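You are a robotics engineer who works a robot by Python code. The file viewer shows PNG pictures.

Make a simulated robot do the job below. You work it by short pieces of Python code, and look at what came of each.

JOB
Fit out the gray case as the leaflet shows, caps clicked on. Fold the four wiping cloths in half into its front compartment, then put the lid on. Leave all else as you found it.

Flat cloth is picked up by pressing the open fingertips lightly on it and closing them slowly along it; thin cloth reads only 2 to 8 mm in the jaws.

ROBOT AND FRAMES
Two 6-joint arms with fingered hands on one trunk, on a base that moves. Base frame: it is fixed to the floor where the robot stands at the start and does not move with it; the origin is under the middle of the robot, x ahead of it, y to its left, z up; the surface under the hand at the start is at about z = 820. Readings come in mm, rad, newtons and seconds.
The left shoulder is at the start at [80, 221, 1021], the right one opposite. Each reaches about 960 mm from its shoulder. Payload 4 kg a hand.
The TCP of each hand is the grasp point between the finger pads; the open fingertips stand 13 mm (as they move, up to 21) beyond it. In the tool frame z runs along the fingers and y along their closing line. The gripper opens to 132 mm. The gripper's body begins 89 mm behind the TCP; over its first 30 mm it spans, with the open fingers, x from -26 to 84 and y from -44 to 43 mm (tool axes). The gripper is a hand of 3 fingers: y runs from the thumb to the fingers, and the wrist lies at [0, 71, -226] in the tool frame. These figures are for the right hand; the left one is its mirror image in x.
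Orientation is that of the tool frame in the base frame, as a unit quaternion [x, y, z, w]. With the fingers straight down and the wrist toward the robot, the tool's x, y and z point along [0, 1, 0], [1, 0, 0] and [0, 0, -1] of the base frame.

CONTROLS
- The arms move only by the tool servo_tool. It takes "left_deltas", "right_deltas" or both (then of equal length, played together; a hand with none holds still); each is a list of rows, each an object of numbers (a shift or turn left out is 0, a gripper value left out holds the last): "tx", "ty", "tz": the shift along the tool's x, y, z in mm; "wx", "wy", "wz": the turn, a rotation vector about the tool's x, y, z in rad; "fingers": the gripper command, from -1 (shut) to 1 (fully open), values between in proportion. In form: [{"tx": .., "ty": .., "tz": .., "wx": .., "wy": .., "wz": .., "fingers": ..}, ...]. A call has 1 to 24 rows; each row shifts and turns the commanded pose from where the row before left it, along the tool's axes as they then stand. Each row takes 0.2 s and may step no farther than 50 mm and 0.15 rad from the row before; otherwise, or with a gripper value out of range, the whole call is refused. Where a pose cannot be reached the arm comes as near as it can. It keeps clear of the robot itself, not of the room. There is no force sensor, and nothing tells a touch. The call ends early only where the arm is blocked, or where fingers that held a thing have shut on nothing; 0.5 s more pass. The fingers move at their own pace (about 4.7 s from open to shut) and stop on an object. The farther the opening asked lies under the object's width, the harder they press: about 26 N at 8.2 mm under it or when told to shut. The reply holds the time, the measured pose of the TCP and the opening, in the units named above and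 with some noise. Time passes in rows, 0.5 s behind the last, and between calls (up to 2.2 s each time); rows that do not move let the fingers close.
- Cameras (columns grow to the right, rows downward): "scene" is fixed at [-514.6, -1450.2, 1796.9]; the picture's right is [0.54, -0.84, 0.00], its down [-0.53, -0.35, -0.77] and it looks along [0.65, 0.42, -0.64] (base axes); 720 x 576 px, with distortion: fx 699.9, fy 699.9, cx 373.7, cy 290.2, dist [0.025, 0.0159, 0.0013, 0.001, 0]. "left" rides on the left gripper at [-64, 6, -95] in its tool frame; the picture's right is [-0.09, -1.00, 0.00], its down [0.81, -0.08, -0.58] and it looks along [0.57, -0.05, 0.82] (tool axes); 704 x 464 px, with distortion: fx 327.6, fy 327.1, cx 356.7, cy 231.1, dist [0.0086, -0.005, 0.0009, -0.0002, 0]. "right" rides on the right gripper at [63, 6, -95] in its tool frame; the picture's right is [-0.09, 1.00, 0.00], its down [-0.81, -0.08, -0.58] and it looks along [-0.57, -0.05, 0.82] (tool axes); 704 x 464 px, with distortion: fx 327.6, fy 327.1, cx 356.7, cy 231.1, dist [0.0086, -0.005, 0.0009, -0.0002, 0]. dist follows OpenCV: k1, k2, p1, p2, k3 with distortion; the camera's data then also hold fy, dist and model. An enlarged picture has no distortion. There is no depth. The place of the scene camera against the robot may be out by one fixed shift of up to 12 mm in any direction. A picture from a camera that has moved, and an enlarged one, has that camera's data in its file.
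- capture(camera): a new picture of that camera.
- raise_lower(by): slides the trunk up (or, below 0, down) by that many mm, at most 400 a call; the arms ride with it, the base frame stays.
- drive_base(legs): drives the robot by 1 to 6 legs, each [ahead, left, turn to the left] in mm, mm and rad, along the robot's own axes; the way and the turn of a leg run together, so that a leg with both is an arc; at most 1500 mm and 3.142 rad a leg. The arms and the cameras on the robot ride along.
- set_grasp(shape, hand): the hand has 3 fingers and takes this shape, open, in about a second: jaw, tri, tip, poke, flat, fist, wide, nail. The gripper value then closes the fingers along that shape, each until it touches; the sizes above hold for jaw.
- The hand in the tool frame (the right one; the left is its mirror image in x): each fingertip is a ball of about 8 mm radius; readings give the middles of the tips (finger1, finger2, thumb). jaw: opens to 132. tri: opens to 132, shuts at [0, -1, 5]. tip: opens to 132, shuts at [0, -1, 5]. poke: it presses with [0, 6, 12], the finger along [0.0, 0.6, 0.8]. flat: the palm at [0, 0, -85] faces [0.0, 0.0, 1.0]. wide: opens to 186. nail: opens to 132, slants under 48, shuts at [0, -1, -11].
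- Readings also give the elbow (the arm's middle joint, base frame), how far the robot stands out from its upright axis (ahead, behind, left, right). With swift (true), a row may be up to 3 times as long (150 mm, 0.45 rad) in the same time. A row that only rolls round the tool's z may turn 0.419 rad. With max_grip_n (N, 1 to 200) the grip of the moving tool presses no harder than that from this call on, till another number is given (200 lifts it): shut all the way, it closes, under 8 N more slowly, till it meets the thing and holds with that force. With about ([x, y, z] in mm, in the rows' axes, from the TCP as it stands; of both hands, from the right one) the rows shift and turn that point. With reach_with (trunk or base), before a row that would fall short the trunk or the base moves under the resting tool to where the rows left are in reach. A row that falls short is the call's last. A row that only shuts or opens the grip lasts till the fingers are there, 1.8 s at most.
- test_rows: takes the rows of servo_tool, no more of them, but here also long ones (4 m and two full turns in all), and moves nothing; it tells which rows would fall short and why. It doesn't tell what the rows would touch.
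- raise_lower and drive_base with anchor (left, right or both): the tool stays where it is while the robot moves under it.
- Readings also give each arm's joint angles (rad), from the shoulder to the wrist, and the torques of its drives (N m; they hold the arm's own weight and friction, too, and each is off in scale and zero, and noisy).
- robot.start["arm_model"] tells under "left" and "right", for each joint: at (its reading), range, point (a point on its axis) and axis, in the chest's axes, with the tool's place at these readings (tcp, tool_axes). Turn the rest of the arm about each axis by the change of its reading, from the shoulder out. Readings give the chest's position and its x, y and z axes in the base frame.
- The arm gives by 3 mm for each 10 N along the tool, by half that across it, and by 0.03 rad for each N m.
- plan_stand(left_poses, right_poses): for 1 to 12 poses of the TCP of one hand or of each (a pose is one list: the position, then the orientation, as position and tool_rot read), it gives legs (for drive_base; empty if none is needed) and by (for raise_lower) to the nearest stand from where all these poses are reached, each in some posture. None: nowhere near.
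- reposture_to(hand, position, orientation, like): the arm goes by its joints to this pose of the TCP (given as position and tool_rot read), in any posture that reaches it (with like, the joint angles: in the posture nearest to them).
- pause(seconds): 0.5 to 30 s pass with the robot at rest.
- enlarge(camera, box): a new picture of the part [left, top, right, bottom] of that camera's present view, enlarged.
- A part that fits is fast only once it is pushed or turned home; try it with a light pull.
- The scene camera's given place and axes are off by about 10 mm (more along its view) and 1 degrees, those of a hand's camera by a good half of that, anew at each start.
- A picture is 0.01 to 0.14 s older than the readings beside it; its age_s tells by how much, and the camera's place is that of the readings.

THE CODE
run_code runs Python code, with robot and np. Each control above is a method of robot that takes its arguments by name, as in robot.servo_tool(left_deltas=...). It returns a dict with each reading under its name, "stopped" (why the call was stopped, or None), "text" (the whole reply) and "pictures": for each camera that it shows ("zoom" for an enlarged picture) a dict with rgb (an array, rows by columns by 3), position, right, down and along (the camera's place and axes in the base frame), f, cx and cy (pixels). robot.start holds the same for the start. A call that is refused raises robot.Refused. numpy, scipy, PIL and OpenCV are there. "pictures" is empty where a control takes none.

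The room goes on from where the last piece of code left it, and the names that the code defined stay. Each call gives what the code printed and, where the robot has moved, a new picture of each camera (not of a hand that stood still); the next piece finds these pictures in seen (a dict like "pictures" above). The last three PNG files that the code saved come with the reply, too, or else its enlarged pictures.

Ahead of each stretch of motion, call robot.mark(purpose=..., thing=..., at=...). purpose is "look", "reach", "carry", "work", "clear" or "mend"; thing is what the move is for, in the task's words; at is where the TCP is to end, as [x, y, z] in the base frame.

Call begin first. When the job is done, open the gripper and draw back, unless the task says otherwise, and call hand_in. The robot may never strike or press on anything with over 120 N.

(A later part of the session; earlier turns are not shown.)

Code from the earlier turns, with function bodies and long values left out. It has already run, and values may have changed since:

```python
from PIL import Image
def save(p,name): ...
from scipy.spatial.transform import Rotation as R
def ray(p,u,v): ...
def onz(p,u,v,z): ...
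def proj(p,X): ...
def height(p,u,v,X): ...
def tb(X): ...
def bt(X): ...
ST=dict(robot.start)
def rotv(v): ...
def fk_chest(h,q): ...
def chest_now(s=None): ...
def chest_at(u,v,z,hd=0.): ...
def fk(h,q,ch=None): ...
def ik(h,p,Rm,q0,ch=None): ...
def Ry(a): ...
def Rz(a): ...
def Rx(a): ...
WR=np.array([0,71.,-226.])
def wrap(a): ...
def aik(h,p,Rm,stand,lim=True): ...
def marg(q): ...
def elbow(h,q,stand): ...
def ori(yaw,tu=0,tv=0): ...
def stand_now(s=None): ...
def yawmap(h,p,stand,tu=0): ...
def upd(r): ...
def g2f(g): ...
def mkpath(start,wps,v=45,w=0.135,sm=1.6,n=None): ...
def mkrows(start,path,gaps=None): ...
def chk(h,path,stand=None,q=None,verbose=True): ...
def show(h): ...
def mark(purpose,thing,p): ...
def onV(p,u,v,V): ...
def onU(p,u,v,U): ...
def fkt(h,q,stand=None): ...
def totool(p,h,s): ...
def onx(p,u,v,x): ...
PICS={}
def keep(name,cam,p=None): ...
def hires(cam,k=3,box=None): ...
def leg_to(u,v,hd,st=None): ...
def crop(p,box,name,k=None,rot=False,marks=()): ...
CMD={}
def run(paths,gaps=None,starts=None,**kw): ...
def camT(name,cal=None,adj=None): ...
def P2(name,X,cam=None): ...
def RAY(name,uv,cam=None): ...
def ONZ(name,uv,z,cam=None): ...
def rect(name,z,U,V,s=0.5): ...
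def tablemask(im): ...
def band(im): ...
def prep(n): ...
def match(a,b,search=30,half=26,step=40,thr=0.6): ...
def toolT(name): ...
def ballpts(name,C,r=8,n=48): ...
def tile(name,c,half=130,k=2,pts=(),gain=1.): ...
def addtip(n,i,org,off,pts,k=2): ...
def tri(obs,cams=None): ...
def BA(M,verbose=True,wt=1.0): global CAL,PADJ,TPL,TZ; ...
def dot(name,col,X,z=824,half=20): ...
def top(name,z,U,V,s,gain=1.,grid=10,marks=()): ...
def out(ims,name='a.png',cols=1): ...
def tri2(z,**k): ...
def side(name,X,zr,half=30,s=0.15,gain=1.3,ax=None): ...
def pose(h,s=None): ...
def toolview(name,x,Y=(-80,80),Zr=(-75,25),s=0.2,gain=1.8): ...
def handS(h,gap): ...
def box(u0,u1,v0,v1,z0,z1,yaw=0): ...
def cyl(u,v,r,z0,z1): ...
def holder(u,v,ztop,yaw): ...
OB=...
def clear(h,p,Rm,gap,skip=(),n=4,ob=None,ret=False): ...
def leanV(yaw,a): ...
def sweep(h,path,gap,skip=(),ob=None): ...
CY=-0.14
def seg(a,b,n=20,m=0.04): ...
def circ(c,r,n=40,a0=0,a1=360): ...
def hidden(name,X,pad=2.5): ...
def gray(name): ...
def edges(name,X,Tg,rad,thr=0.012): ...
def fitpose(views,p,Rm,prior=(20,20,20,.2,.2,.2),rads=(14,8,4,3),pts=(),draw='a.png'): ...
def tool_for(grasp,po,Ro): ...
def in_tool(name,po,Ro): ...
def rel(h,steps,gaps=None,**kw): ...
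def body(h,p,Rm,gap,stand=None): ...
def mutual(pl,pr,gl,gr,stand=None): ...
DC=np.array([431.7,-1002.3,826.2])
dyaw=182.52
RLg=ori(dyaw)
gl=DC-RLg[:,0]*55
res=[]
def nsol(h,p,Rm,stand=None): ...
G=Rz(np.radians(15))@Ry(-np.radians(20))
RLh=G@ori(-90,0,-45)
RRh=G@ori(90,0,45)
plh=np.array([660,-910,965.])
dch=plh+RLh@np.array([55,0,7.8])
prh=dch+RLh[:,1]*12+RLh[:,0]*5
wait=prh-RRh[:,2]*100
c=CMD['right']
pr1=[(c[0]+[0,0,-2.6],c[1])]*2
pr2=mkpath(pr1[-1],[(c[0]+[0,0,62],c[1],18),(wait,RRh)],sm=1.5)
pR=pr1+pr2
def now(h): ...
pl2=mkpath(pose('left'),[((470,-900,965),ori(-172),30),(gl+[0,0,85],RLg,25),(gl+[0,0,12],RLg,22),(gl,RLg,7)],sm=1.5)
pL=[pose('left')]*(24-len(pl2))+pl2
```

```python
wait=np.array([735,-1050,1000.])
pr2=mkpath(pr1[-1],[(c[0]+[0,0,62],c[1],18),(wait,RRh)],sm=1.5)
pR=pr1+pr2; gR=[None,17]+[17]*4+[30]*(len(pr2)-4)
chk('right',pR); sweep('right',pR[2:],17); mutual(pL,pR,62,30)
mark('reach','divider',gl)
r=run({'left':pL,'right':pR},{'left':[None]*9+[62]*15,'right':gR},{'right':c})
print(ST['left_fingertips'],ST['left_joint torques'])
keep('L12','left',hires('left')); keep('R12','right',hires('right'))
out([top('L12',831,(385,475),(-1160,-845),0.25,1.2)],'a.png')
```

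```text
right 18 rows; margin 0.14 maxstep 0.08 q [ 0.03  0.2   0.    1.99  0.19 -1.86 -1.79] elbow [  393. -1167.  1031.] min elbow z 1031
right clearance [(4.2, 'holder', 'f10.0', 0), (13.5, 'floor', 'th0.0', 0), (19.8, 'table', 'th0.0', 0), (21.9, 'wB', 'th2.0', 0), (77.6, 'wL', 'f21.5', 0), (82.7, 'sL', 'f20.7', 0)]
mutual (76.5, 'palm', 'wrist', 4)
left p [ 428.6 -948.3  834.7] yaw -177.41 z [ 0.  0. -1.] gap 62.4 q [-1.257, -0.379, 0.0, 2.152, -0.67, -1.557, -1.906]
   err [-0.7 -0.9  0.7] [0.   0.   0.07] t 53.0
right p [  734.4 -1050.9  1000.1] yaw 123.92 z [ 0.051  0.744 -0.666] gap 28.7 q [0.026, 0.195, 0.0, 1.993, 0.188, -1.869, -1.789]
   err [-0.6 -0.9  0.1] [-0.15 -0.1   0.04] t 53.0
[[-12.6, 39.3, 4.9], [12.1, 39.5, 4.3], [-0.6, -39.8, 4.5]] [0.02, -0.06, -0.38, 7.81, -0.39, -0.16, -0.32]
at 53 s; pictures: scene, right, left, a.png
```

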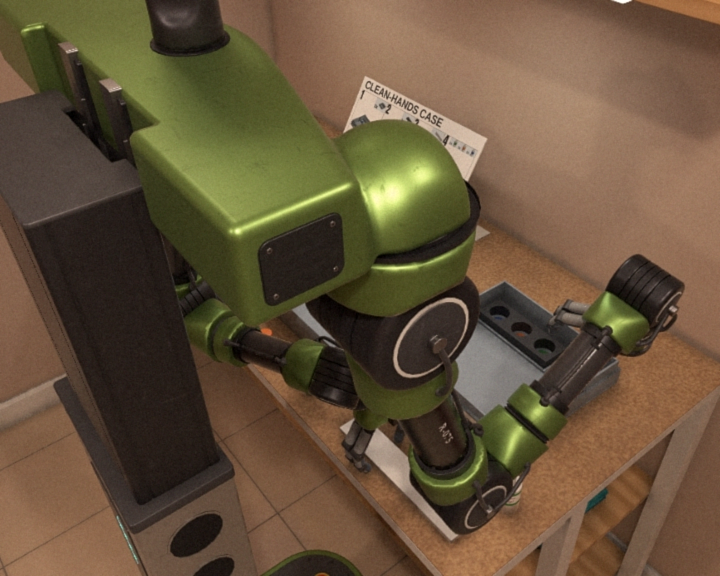

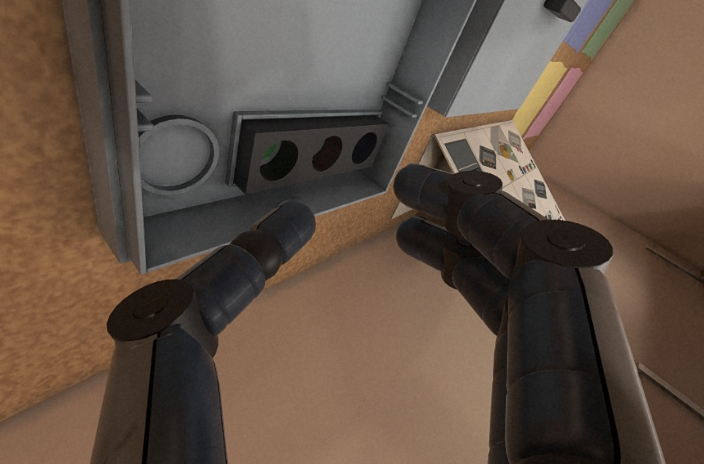

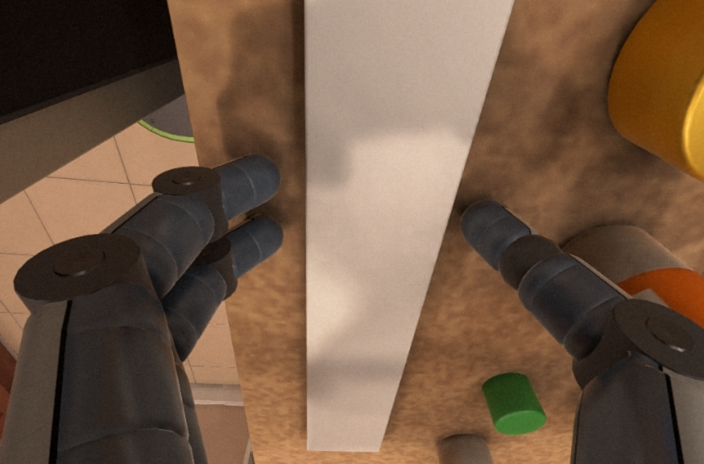

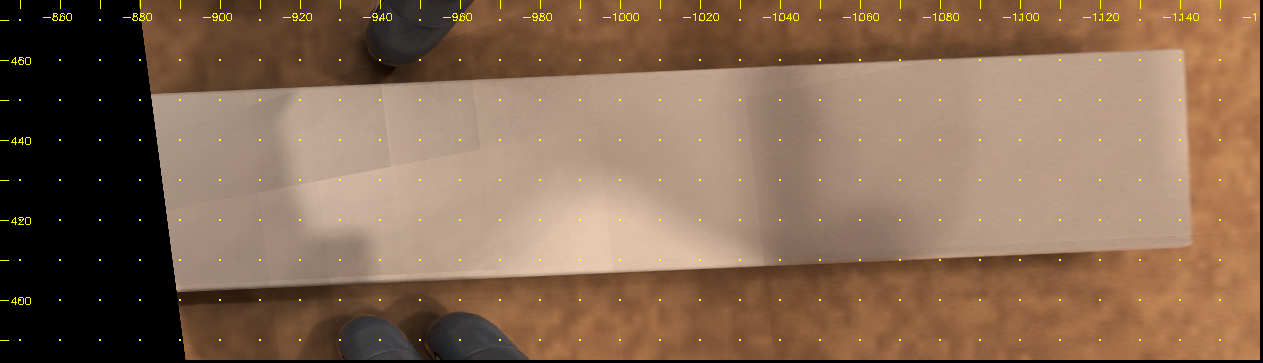

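```python
def objsweep(path,pts,rad,skip=(),other=None):
    best={}
    for i,(p,Rm) in enumerate(path):
        P=pts@Rm.T+p
        for k,f in OB.items():
            if k in skip: continue
            d=f(P).min()-rad
            if k not in best or d<best[k][0]: best[k]=(round(float(d),1),k,i)
        if other:
            h,po,g=other; B,t=body(h,*po[min(i,len(po)-1)],g); D=np.linalg.norm(P[:,None]-B[None,:,:3],axis=2)-B[None,:,3]-rad; k='arm'
            if k not in best or D.min()<best[k][0]: best[k]=(round(float(D.min()),1),t[D.min(0).argmin()],i)
    print('object clearance',sorted(best.values())[:6])
DPL=np.array([[55+a,b,7.8] for a in np.linspace(-134,134,28) for b in (-20,-10,0,10,20)])
mark('carry','divider to the right hand, turning it on edge',plh)
r=rel('left',[(0.4,0,-0.6)]*3+[(0.4,0,3),(0.4,0,10),(0.4,0,20),(0.4,0,30)],[None,0,0]+[None]*4)
print(ST['left_fingertips'],ST['left_joint torques'])
keep('L13','left',hires('left'))
DM=np.vstack([seg((-24.6,-138.6,0),(-24.6,138.6,0),50),seg((24.6,-138.6,0),(24.6,138.6,0),50),seg((-24.6,-138.6,0),(24.6,-138.6,0),12),seg((-24.6,138.6,0),(24.6,138.6,0),12)])
pd,Rd=fitpose({'L13':DM},(431.7,-1002.3,861),Rz(np.radians(2.52)),rads=(30,14,8,4,3)); print(np.degrees(R.from_matrix(Rd).as_rotvec()))
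```

```text
STOPPED: stopped in row 7 (left hand): the held thing left the tool; the commanded pose is now the measured one
time: 56.0
left_position: [89.2, -1034.9, 864.4]
left_tool_rot: [-0.596, 0.803, -0.001, 0.001]
left_finger_gap: 16.6
left_shape: jaw
left_fingertips: [[-12.1, 13.5, 4.3], [11.8, 13.1, 3.9], [-0.3, -9.9, 1.5]]
left_joint angles: [-1.255, -0.368, 0.0, 2.232, -0.672, -1.625, -1.963]
left_joint torques: [0.16, 1.29, -0.1, 8.88, -0.48, 0.01, -0.24]
left_elbow: [27.0, -675.0, 1028.0]
right_position: [343.7, -1235.4, 1000.0]
right_tool_rot: [-0.032, 0.912, 0.37, 0.175]
right_finger_gap: 28.7
right_shape: jaw
right_fingertips: [[11.8, 22.9, 5.1], [-13.1, 23.4, 6.3], [0.2, -24.1, 5.1]]
right_joint angles: [0.026, 0.194, 0.0, 1.993, 0.188, -1.869, -1.789]
right_joint torques: [-0.55, 13.56, 1.11, 6.47, 0.44, 0.23, 0.06]
right_elbow: [-19.0, -1231.0, 1031.0]
left joints allow a turn about the tool's z of: [0.873, -0.524]
trunk travel left (down, up): [-644.0, 196.0]
robot x, y, heading: [-125.8, -955.8, -0.339]
stands out: [570.0, 290.0, 390.0, 300.0]
chest position: [-121.8, -957.7, 1391.3]
chest axes: [[0.9435, -0.3315, -0.0014], [0.3315, 0.9435, 0.0001], [0.0013, -0.0006, 1.0]]
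stopped in row 7 (left hand): the held thing left the tool; the commanded pose is now the measured one
left p [ 429.3 -947.5  864.4] yaw -177.41 z [ 0.003  0.001 -1.   ] gap 16.6 q [-1.255, -0.368, 0.0, 2.232, -0.672, -1.625, -1.963]
   err [-0.4 -0.2  0.4] [ 0.03 -0.16  0.07] t 56.0
[[-12.1, 13.5, 4.3], [11.8, 13.1, 3.9], [-0.3, -9.9, 1.5]] [0.16, 1.29, -0.1, 8.88, -0.48, 0.01, -0.24]
pose [ 428.32 -989.77  870.37] turn [1.15 4.48 0.98] sd [0.08 1.39 0.22] [0.14 0.45 0.03] n 42 med 0.24
[1.251 4.451 3.503]
at 56 s; pictures: scene, left, a.png
```

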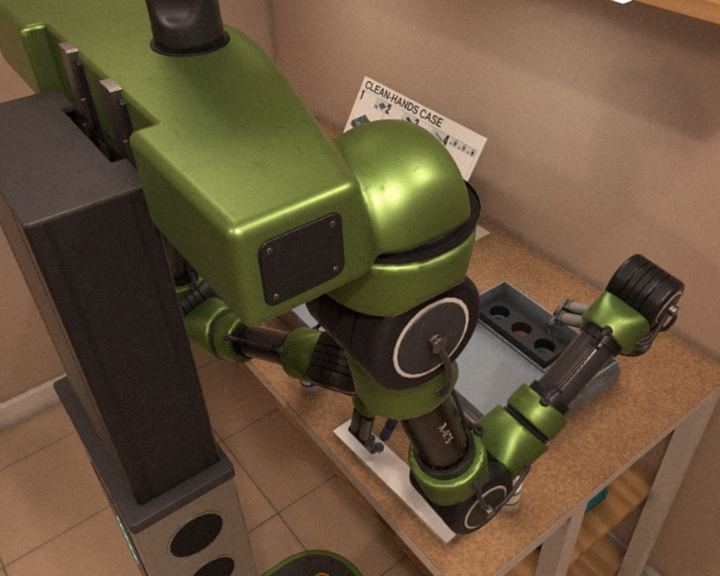

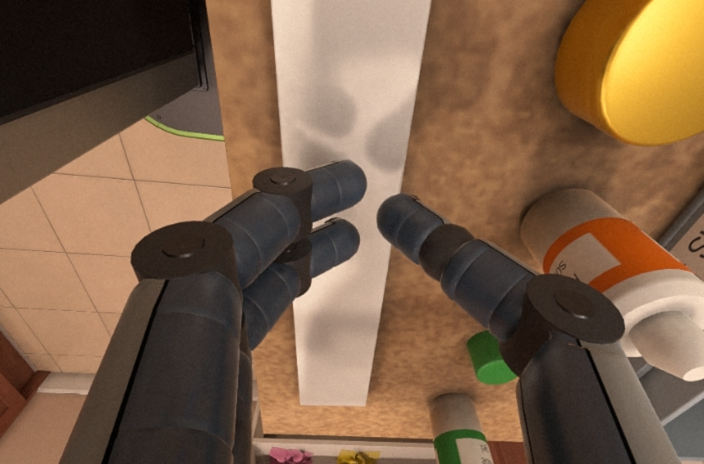

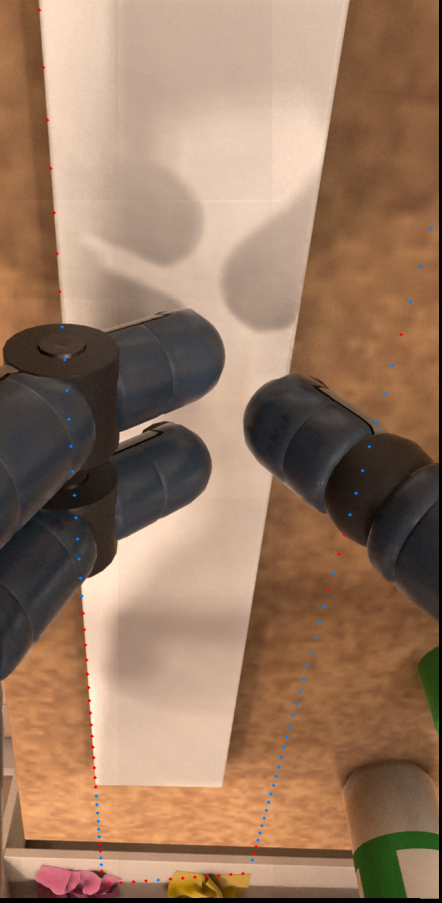

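```python
CMD['left']=pose('left')
out([top('L13',831,(345,475),(-1160,-845),0.25,1.2)],'b.png')
keep('S13','scene',hires('scene',5,(310,390,490,560)))
pd,Rd=fitpose({'L13':DM},(428,-1002.3,831),Rz(np.radians(3.5)),prior=(20,20,.01,1e-4,1e-4,.2),rads=(40,20,8,4,3)); print(np.degrees(R.from_matrix(Rd).as_rotvec()))
# thickness from the low left-camera view
for n,uv in (('L3',[(500+393,900+131),(500+390,900+170),(500+452,900+235),(500+455,900+197)]),):
    print(ONZ(n,uv[0],821.16),ONZ(n,uv[1],831),ONZ(n,uv[2],831))
out([side('L3',(401,-864.8),(812,840),20,0.05,1.5,ax=(0.044,-0.999,0))],'c.png')
```

```text
pose [  421.45 -1001.39   831.  ] turn [-0.   -0.    0.19] sd [0.03 0.16 0.01] [0.01 0.01 0.02] n 77 med 0.36
[-0.001 -0.     3.685]
[ 403.499 -867.044  821.16 ] [ 400.633 -865.39   831.   ] [ 450.423 -863.871  831.   ]
at 56 s; pictures: b.png, a.png, c.png
```

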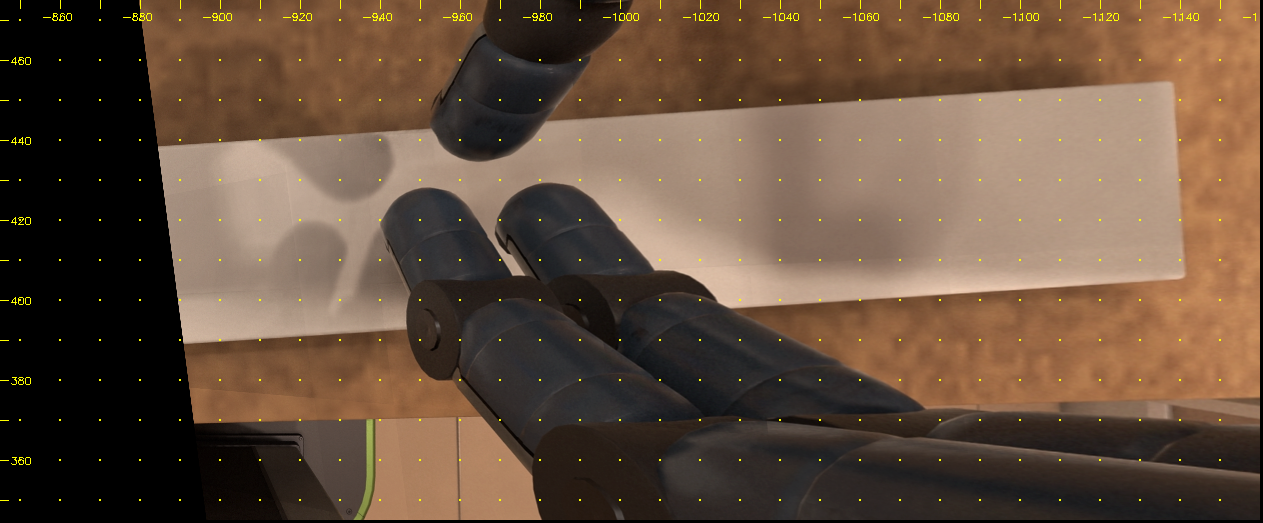

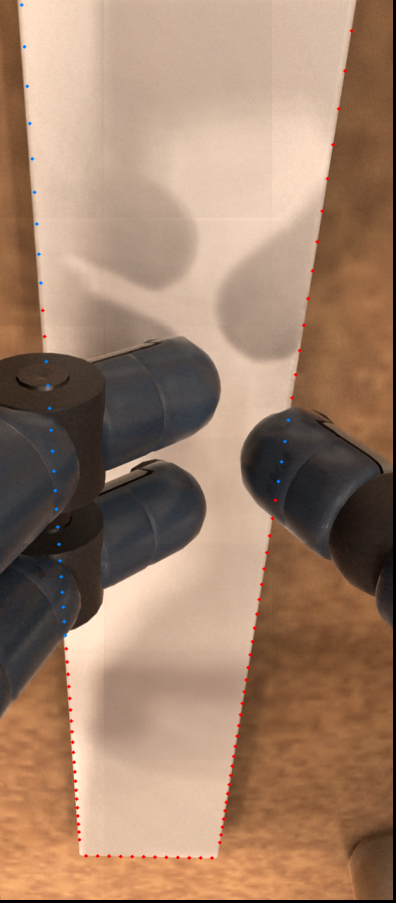

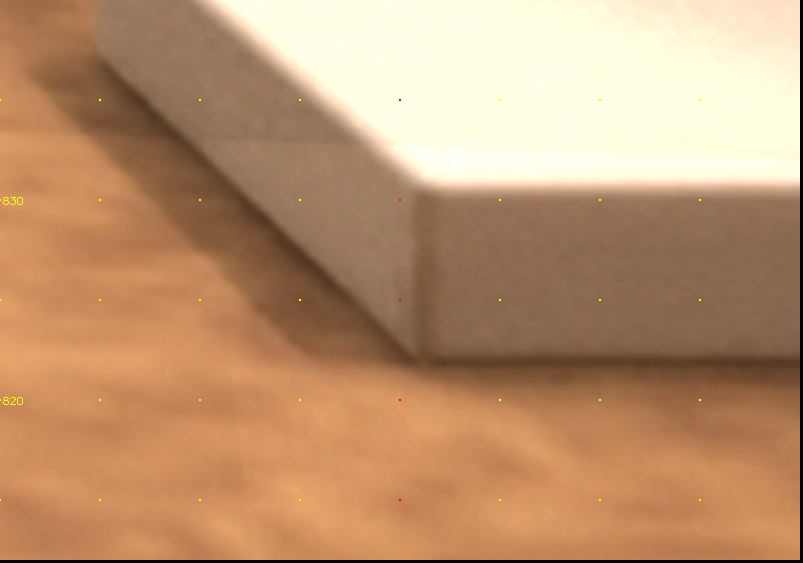

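```python
RLg=ori(183.69); gl=np.array([421.5,-1001.4,833.2])
s0=CMD['left']
path=mkpath(s0,[(gl+[0,0,26],RLg,8),(gl+[0,0,6],RLg,8),(gl,RLg,4)],sm=1.2)
chk('left',path); sweep('left',path,59); mutual(path,[CMD['right']],59,30); print(len(path))
mark('mend','divider, gripped anew at its middle',gl)
r=run({'left':path},{'left':59},{'left':s0}); print(ST['left_fingertips'],ST['left_joint torques'])
r=rel('left',[(0,0,0)]*2,[0,0],max_grip_n=7); print(ST['left_fingertips'],ST['left_joint torques'])
keep('L14','left',hires('left')); crop(PICS['L14']['pic'],(500,350,1700,950),'a.png',1.1)
```

```text
left 13 rows; margin 0.32 maxstep 0.02 q [-1.33 -0.24  0.    2.04 -0.69 -1.63 -1.85] elbow [ 269. -674. 1018.] min elbow z 1017
left clearance [(-0.8, 'table', 'f10.0', 12), (20.4, 'ob', 'th1.5', 1), (25.6, 'obn', 'th2.0', 1), (42.5, 'tin', 'th0.2', 0), (65.3, 'gc', 'th1.2', 12), (97.0, 'wF', 'th1.8', 0)]
mutual (45.0, 'wrist', 'elbow', 12)
13
left p [  421.3 -1001.2   834.6] yaw -176.42 z [-0.001  0.003 -1.   ] gap 58.1 q [-1.339, -0.239, 0.0, 2.044, -0.689, -1.642, -1.852]
   err [-0.2  0.2  1.4] [ 0.16  0.03 -0.11] t 59.5
[[-12.1, 37.1, 5.3], [11.6, 37.1, 4.8], [0.0, -38.0, 4.4]] [0.05, 2.23, 0.08, 7.51, -0.3, 0.03, -0.26]
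left p [  421.2 -1001.3   834.5] yaw -176.42 z [-0.002  0.001 -1.   ] gap 46.1 q [-1.337, -0.239, 0.0, 2.044, -0.688, -1.642, -1.852]
   err [-0.3  0.1  1.3] [ 0.06  0.1  -0.11] t 61.0
[[-11.9, 32.7, 5.3], [11.4, 31.4, 4.7], [-0.3, -30.9, 3.3]] [0.15, 2.89, -0.16, 7.45, -0.48, -0.06, -0.26]
at 61 s; pictures: scene, left, a.png
```

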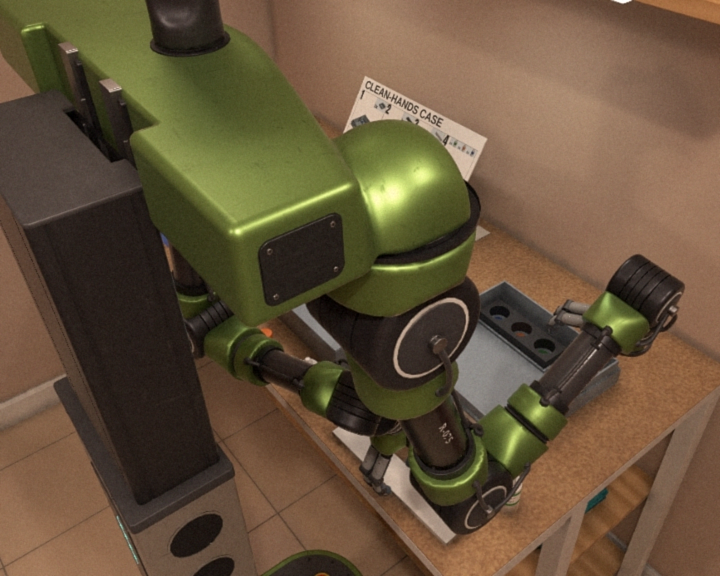

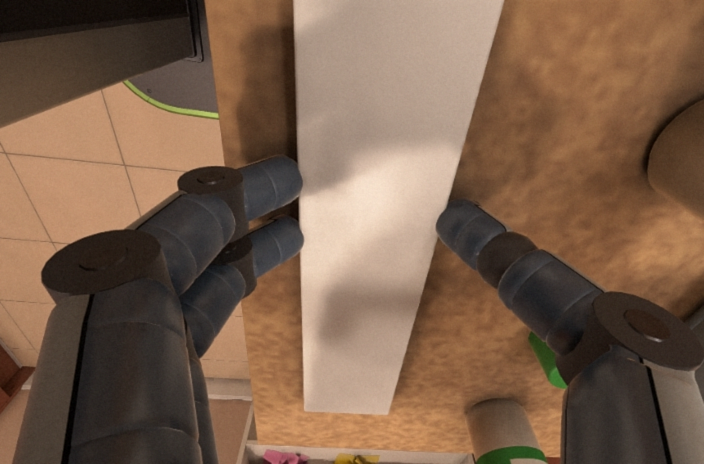

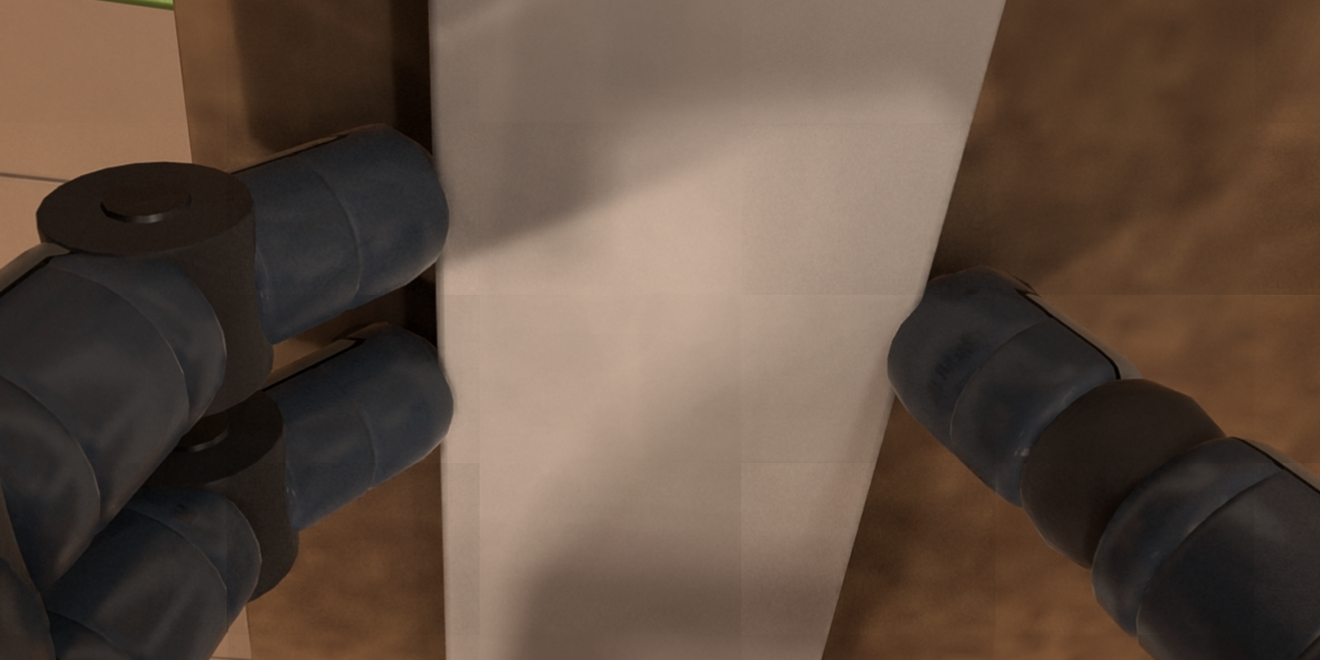

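```python
mark('carry','divider to the right hand, turning it on edge',plh)
r=rel('left',[(0,0,2),(0,0,5),(0,0,8),(0,0,11)]); print(ST['left_fingertips'],ST['left_joint torques'])
keep('L15','left',hires('left'))
pd,Rd=fitpose({'L15':DM},(421.45,-1001.4,839),Rz(np.radians(3.69)),rads=(40,20,8,4,3),draw=None); print(np.degrees(R.from_matrix(Rd).as_rotvec()),in_tool('L15',pd,Rd)[0])
crop(PICS['L15']['pic'],(500,350,1700,950),'a.png',1.1)
```

```text
left p [  421.7 -1001.2   843.9] yaw -176.42 z [ 0.001  0.002 -1.   ] gap 46.2 q [-1.339, -0.236, 0.0, 2.068, -0.693, -1.663, -1.869]
   err [ 0.2  0.2 -0.3] [ 0.1  -0.06 -0.11] t 62.5
[[-11.9, 32.7, 5.3], [11.4, 31.4, 4.7], [-0.3, -30.9, 3.3]] [0.16, 3.62, 0.04, 9.66, -0.52, -0.08, -0.19]
pose [ 420.29 -999.5   841.67] turn [ 0.31 -1.4   0.07] sd [0.04 0.38 0.07] [0.07 0.22 0.02] n 74 med 0.08
[ 0.269 -1.408  3.755] [-1.906  1.444  2.204]
at 63 s; pictures: scene, left, a.png
```

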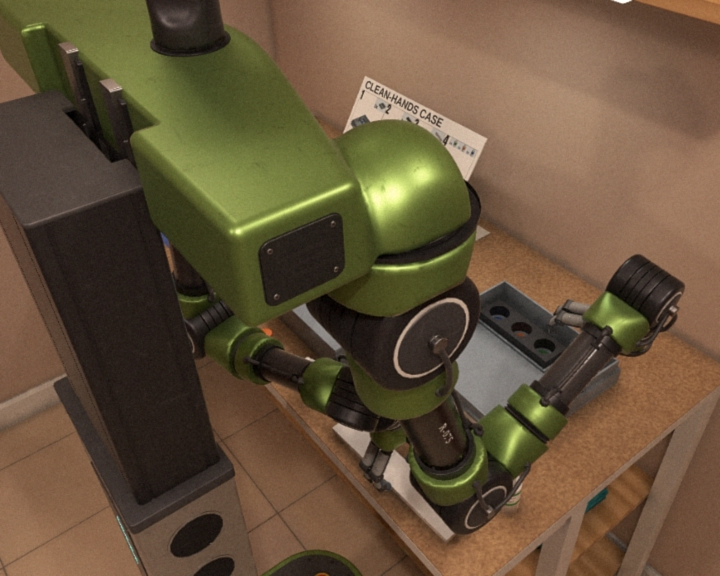

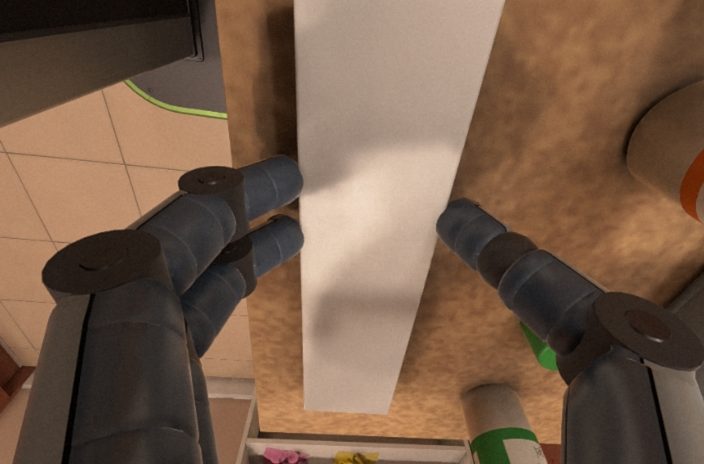

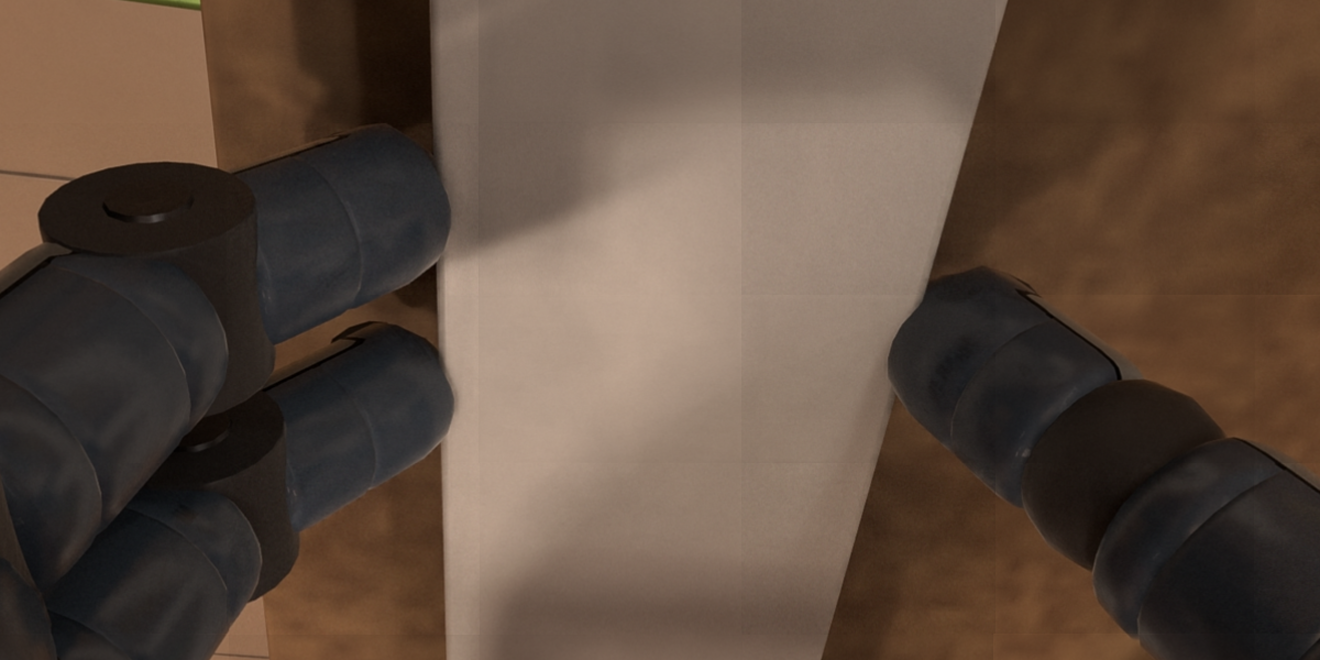

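```python
GD=in_tool('L15',pd,Rd)
DPL=np.array([[a,b,7.0] for a in np.linspace(-134,134,28) for b in (-20,-10,0,10,20)])
plh=np.array([675,-905,972.]); s0=CMD['left']
path=mkpath(s0,[((430,-985,928),RLg,14),((560,-945,945),ori(-130),18),(plh,RLh,16)],w=0.11,sm=2.2)
chk('left',path); sweep('left',path,46); objsweep(path,DPL,5,other=('right',[CMD['right']],30)); mutual(path,[CMD['right']],46,30)
dch=plh+RLh@np.array([-1.9,1.4,6.7]); prh=dch+RLh[:,1]*11+RLh[:,0]*56
print(prh,nsol('right',prh,RRh)); mutual([(plh,RLh)],[(prh,RRh)],46,30)
```

```text
left 27 rows; margin -0.08 maxstep 0.08 q [-0.31 -0.09  0.    2.24 -0.12 -1.8  -1.06] elbow [ 285. -724. 1015.] min elbow z 1014
left clearance [(13.4, 'table', 'f10.0', 0), (20.0, 'obn', 'th0.0', 10), (33.8, 'ob', 'th0.0', 9), (50.9, 'wF', 'th0.0', 14), (71.5, 'gc', 'th1.0', 0), (72.3, 'sF', 'th0.0', 13)]
object clearance [(14.4, 'table', 0), (21.4, 'obn', 10), (28.6, 'ob', 24), (30.5, 'wF', 26), (30.8, 'f10.0', 18), (37.6, 'gbn', 8)]
mutual (48.2, 'wrist', 'upper', 0)
[ 726.269 -905.245  994.291] [-0.323  0.222  0.     1.932  0.065 -1.8   -1.498]
mutual (10.9, 'f11.8', 'f11.8', 0)
at 63 s; pictures: none, as the robot has not moved
```

```python
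path=mkpath(s0,[((435,-988,925),RLg,16),((570,-950,958),ori(-135,15,-10),20),(plh,RLh,18)],w=0.125,sm=2.2,n=24)
q=chk('left',path); sweep('left',path,46); objsweep(path,DPL,5,other=('right',[CMD['right']],30)); mutual(path,[CMD['right']],46,30)
t=robot.test_rows(left_deltas=mkrows(s0,path))['text']; print(t)
print([round(marg(nsol('left',*x)),2) for x in path])
```

```text
left 24 rows; margin 0.15 maxstep 0.08 q [-0.31 -0.09  0.    2.24 -0.12 -1.8  -1.06] elbow [ 285. -724. 1015.] min elbow z 1014
left clearance [(13.7, 'table', 'f10.0', 0), (22.1, 'obn', 'th0.0', 8), (33.8, 'ob', 'th2.0', 0), (61.8, 'wF', 'th0.0', 11), (71.4, 'gc', 'th1.0', 0), (81.7, 'sF', 'th0.0', 11)]
object clearance [(13.6, 'f10.2', 15), (14.7, 'table', 0), (16.7, 'obn', 20), (25.2, 'ob', 20), (30.4, 'wF', 22), (38.3, 'gbn', 7)]
mutual (48.1, 'wrist', 'upper', 0)
every row is in reach
left fingertips at the last pose, as now bent (base frame): [[316.0, -1101.0, 986.0], [338.0, -1102.0, 994.0], [346.0, -1057.0, 949.0]]
[np.float64(0.34), np.float64(0.32), np.float64(0.3), np.float64(0.27), np.float64(0.24), np.float64(0.21), np.float64(0.19), np.float64(0.19), np.float64(0.19), np.float64(0.19), np.float64(0.18), np.float64(0.17), np.float64(0.16), np.float64(0.16), np.float64(0.15), np.float64(0.15), np.float64(0.16), np.float64(0.16), np.float64(0.16), np.float64(0.17), np.float64(0.18), np.float64(0.19), np.float64(0.2), np.float64(0.2)]
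at 63 s; pictures: scene
```

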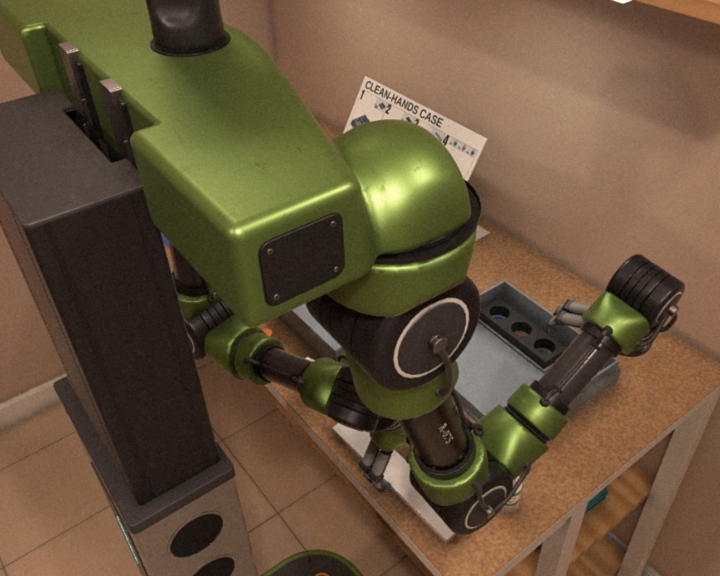

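```python
plh=np.array([675,-900,975.])
path=mkpath(s0,[((435,-985,925),RLg,16),((570,-925,960),ori(-135,15,-10),20),(plh,RLh,18)],w=0.125,sm=2.2,n=24)
q=chk('left',path); objsweep(path,DPL,5,other=('right',[CMD['right']],30))
r=run({'left':path},None,{'left':s0}); print(ST['left_fingertips'])
keep('L16','left',hires('left')); keep('R16','right',hires('right'))
p,Rm=toolT('L16'); pd,Rd=fitpose({'L16':DM},p+Rm@GD[0],Rm@GD[1],rads=(20,8,4,3),draw=None); GD2=in_tool('L16',pd,Rd); print(GD2[0],GD[0])
crop(PICS['R16']['pic'],(0,0,2112,1392),'a.png',0.45)
```

```text
left 24 rows; margin 0.17 maxstep 0.08 q [-0.29 -0.09  0.    2.25 -0.11 -1.81 -1.08] elbow [ 285. -724. 1015.] min elbow z 1014
object clearance [(14.8, 'table', 0), (24.9, 'obn', 20), (27.6, 'f10.2', 15), (32.2, 'ob', 20), (33.1, 'wF', 22), (42.9, 'tin', 18)]
left p [ 675.5 -899.   974.8] yaw -93.91 z [ 0.416 -0.619 -0.666] gap 46.2 q [-0.293, -0.099, 0.0, 2.258, -0.11, -1.81, -1.079]
   err [ 0.5  1.  -0.2] [ 0.11 -0.01 -0.02] t 67.7
[[-12.2, 30.5, 4.4], [12.2, 30.6, 4.8], [-0.3, -30.9, 3.3]]
pose [ 674.61 -901.92  973.39] turn [ 0.09  0.12 -0.05] sd [0.33 0.09 0.12] [0.2  0.08 0.08] n 74 med 0.06
[-1.885  1.304  2.223] [-1.906  1.444  2.204]
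at 68 s; pictures: scene, left, a.png
```

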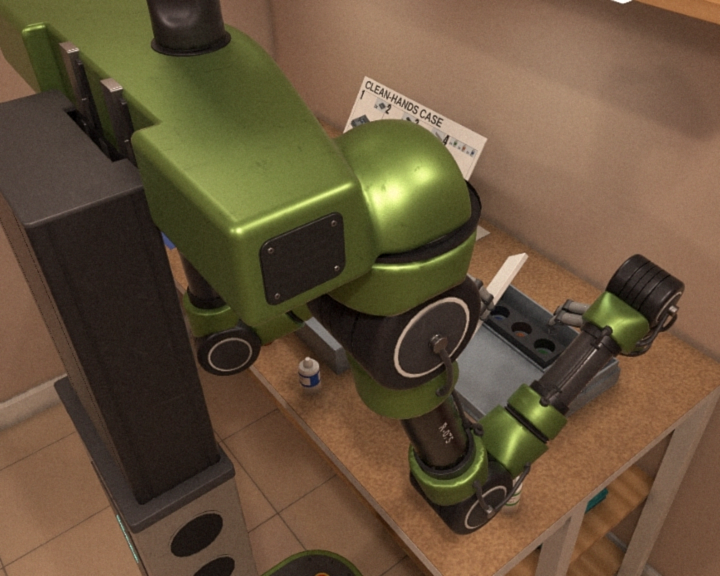

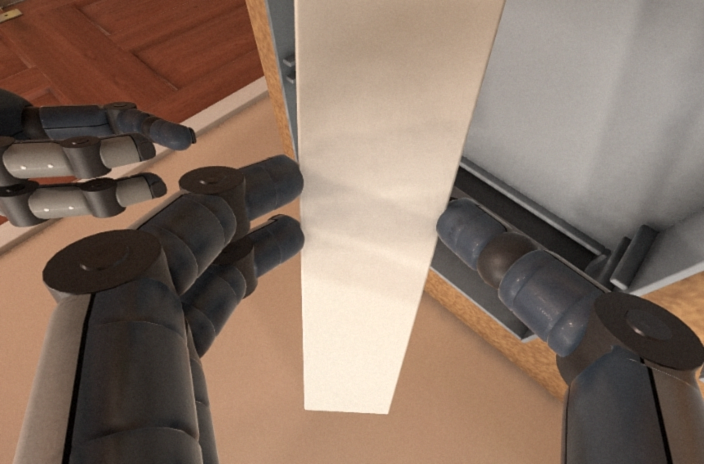

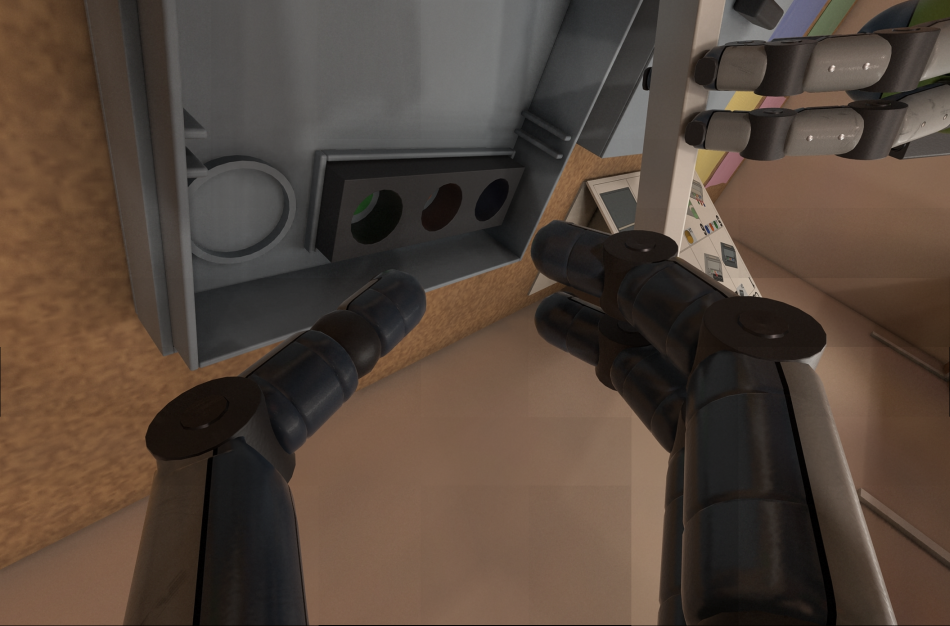

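```python
RRh=np.column_stack([Rd[:,1],Rd[:,2],Rd[:,0]]); prh=pd+Rd@np.array([-15,-58,-4.5])
s0=CMD['right']
path=mkpath(s0,[(prh-RRh[:,2]*48,RRh,22),(prh,RRh,10)],sm=1.8)
chk('right',path); mutual([CMD['left']],path,46,28); objsweep([CMD['left']]*len(path),DPL,4.5,other=('right',path,28))
t=robot.test_rows(right_deltas=mkrows(s0,path))['text']; print(t)
if 'every row' in t:
    mark('reach','divider, taken over by the right hand',prh)
    r=run({'right':path},None,{'right':s0})
    keep('L17','left',hires('left')); keep('R17','right',hires('right'))
    p,Rm=toolT('R17'); print(Rd.T@(p-pd))
```

```text
right 12 rows; margin 0.10 maxstep 0.05 q [-0.32  0.23  0.    1.92  0.09 -1.81 -1.49] elbow [  400. -1126.  1036.] min elbow z 1031
mutual (14.0, 'f11.7', 'f11.7', 11)
object clearance [(9.2, 'f10.0', 9), (33.1, 'obn', 0), (33.9, 'wF', 11), (35.8, 'ob', 11), (52.9, 'sF', 11), (62.2, 'tin', 11)]
every row is in reach
right fingertips at the last pose, as now bent (base frame): [[373.0, -1073.0, 1008.0], [395.0, -1074.0, 1015.0], [393.0, -1107.0, 980.0]]
right p [ 727.5 -902.8  999.8] yaw 124.36 z [ 0.037  0.755 -0.654] gap 28.7 q [-0.318, 0.232, 0.0, 1.936, 0.089, -1.817, -1.497]
   err [-1.1 -0.7  0.2] [-0.38  0.    0.22] t 70.5
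[-15.71  -56.822  -4.633]
at 70 s; pictures: scene, right, 455_zoom.png, 456_zoom.png, 457_zoom.png
```

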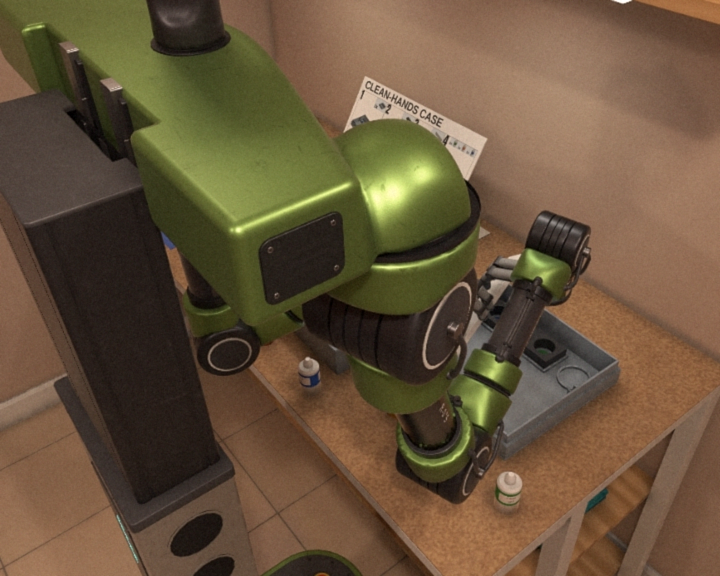

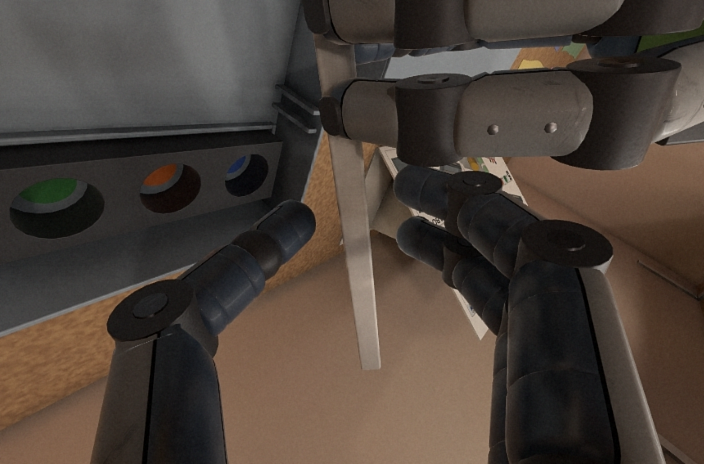

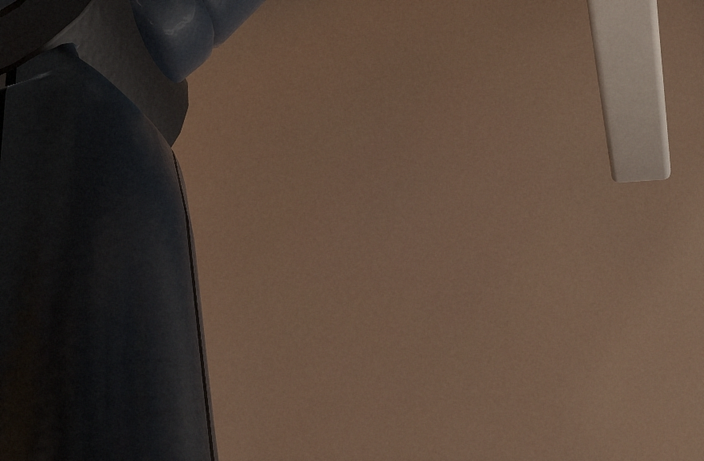

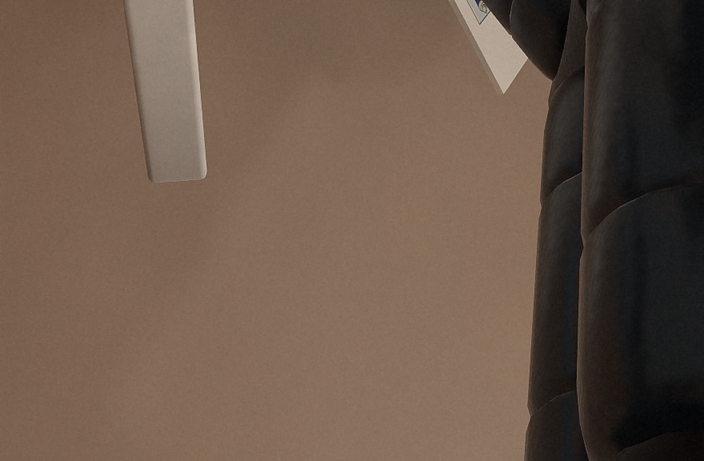

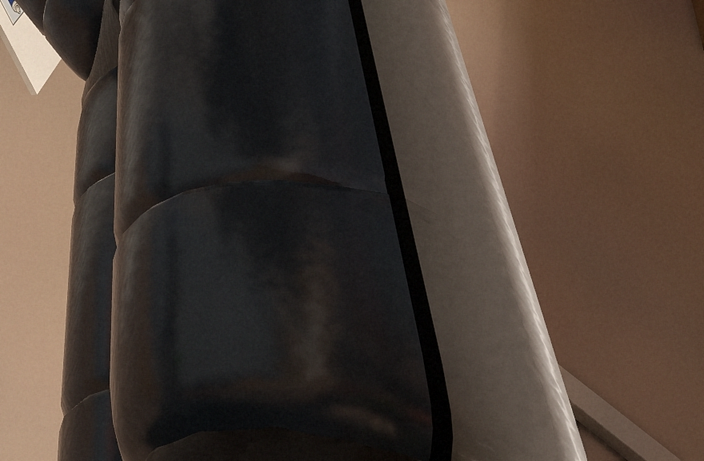

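```python
def tiny(): Image.fromarray(np.zeros((8,8,3),np.uint8)).save('t.png')
r=rel('right',[(0,0,0)]*2,[0,0]); print(ST['right_fingertips'],ST['left_finger_gap'],ST['left_fingertips'])
keep('L18','left',hires('left'))
p,Rm=toolT('L18'); pd,Rd=fitpose({'L18':DM},p+Rm@GD[0],Rm@GD[1],rads=(30,14,8,4,3),draw=None); print(in_tool('L18',pd,Rd)[0])
crop(PICS['L18']['pic'],(300,300,1800,1392),'a.png',0.5)
```

```text
right p [ 727.4 -902.8  999.5] yaw 124.41 z [ 0.038  0.756 -0.654] gap 4.0 q [-0.316, 0.232, 0.0, 1.936, 0.089, -1.815, -1.499]
   err [-1.2 -0.8 -0.1] [-0.34 -0.09  0.18] t 72.1
[[10.9, 11.5, 5.0], [-11.8, 11.1, 4.2], [0.3, -10.2, 4.6]] 46.6 [[-12.2, 30.5, 4.4], [11.9, 30.3, 4.6], [0.2, -31.9, 4.5]]
pose [ 674.23 -900.5   973.06] turn [-1.74 -0.42 -0.9 ] sd [0.77 0.17 0.22] [0.21 0.14 0.09] n 60 med 0.11
[-1.997  0.438  1.939]
at 72 s; pictures: scene, right, a.png
```

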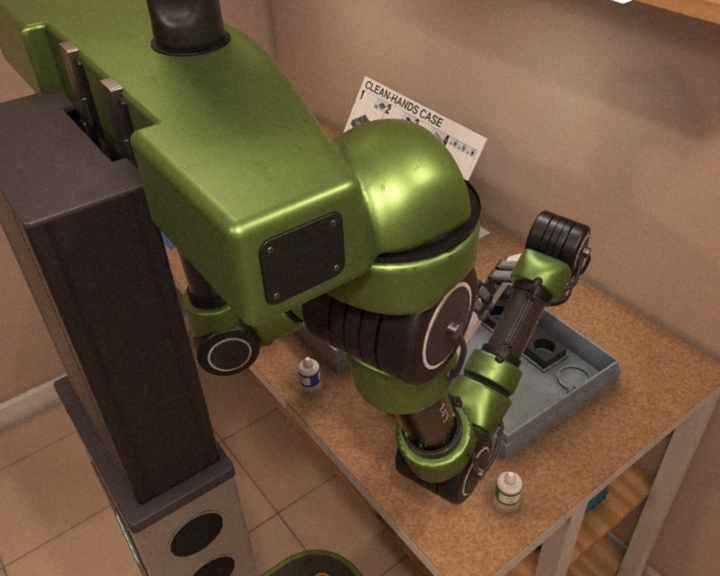

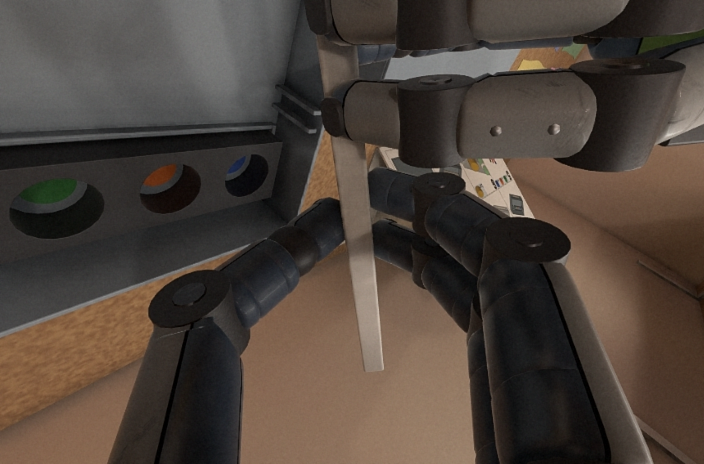

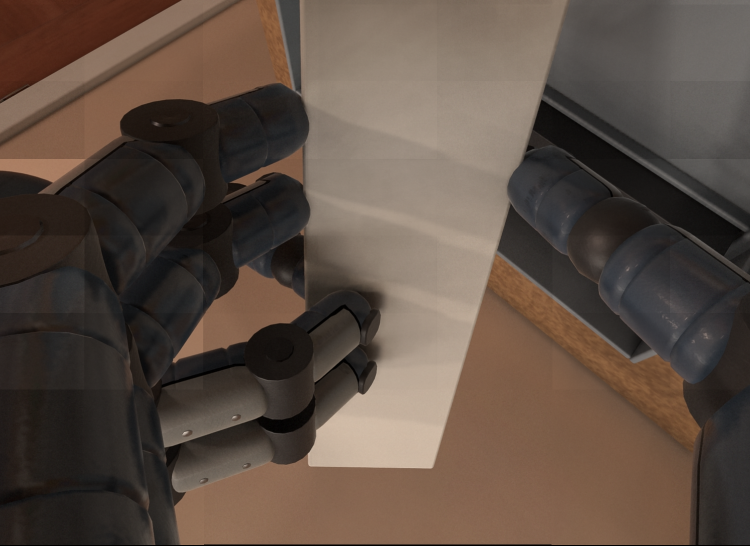

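```python
sl=CMD['left']; sr=CMD['right']
pL=[sl]+mkpath(sl,[(sl[0]-sl[1][:,2]*55,sl[1],18),((565,-770,968),ori(-155))],sm=1.5)
chk('left',pL); mutual(pL,[sr],60,4); sweep('left',pL,60)
mark('clear','divider, let go by the left hand',pL[-1][0])
r=run({'left':pL},{'left':[60]*len(pL)},{'left':sl},max_grip_n=200); print(ST['right_finger_gap'],ST['right_fingertips'])
DPR=np.array([[57+a,0,15.5+b] for a in np.linspace(-134,134,28) for b in (-20,-10,0,10,20)])
hovd=np.array([752.8,-880.2,934.]); RRd=ori(180+CY)
pR=mkpath(sr,[(hovd+[0,0,40],ori(165,4,8),25),(hovd,RRd,15)],sm=1.8,w=0.11)
chk('right',pR); objsweep(pR,DPR,4.5,other=('left',[CMD['left']],60)); mutual([CMD['left']],pR,60,4); tiny()
```

```text
left 17 rows; margin 0.07 maxstep 0.14 q [-0.34 -0.28  0.    2.48 -0.47 -1.66 -2.54] elbow [ 221. -701. 1020.] min elbow z 1014
mutual (14.0, 'f11.5', 'f11.8', 0)
left clearance [(70.0, 'lid', 'th0.0', 16), (83.3, 'wL', 'th0.0', 13), (84.0, 'wF', 'th0.0', 16), (102.0, 'sL', 'th0.0', 16), (103.0, 'sF', 'th0.0', 16), (110.1, 'floor', 'th0.0', 0)]
left p [ 565.9 -768.7  967.7] yaw -154.66 z [-0.001 -0.002 -1.   ] gap 59.5 q [-0.332, -0.279, 0.0, 2.489, -0.466, -1.658, -2.543]
   err [ 0.9  1.3 -0.3] [-0.11  0.04  0.34] t 76.9
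4.0 [[10.9, 11.5, 5.0], [-11.8, 11.1, 4.2], [0.3, -10.2, 4.6]]
right 16 rows; margin 0.20 maxstep 0.09 q [-0.62  0.35  0.    1.65 -0.39 -1.41 -2.58] elbow [  415. -1069.  1052.] min elbow z 1037
object clearance [(7.4, 'wF', 4), (13.8, 'wL', 15), (13.9, 'wR', 15), (27.7, 'ob', 1), (29.0, 'sF', 4), (30.2, 'obn', 1)]
mutual (67.4, 'palm', 'fore', 15)
at 77 s; pictures: scene, left, t.png
```

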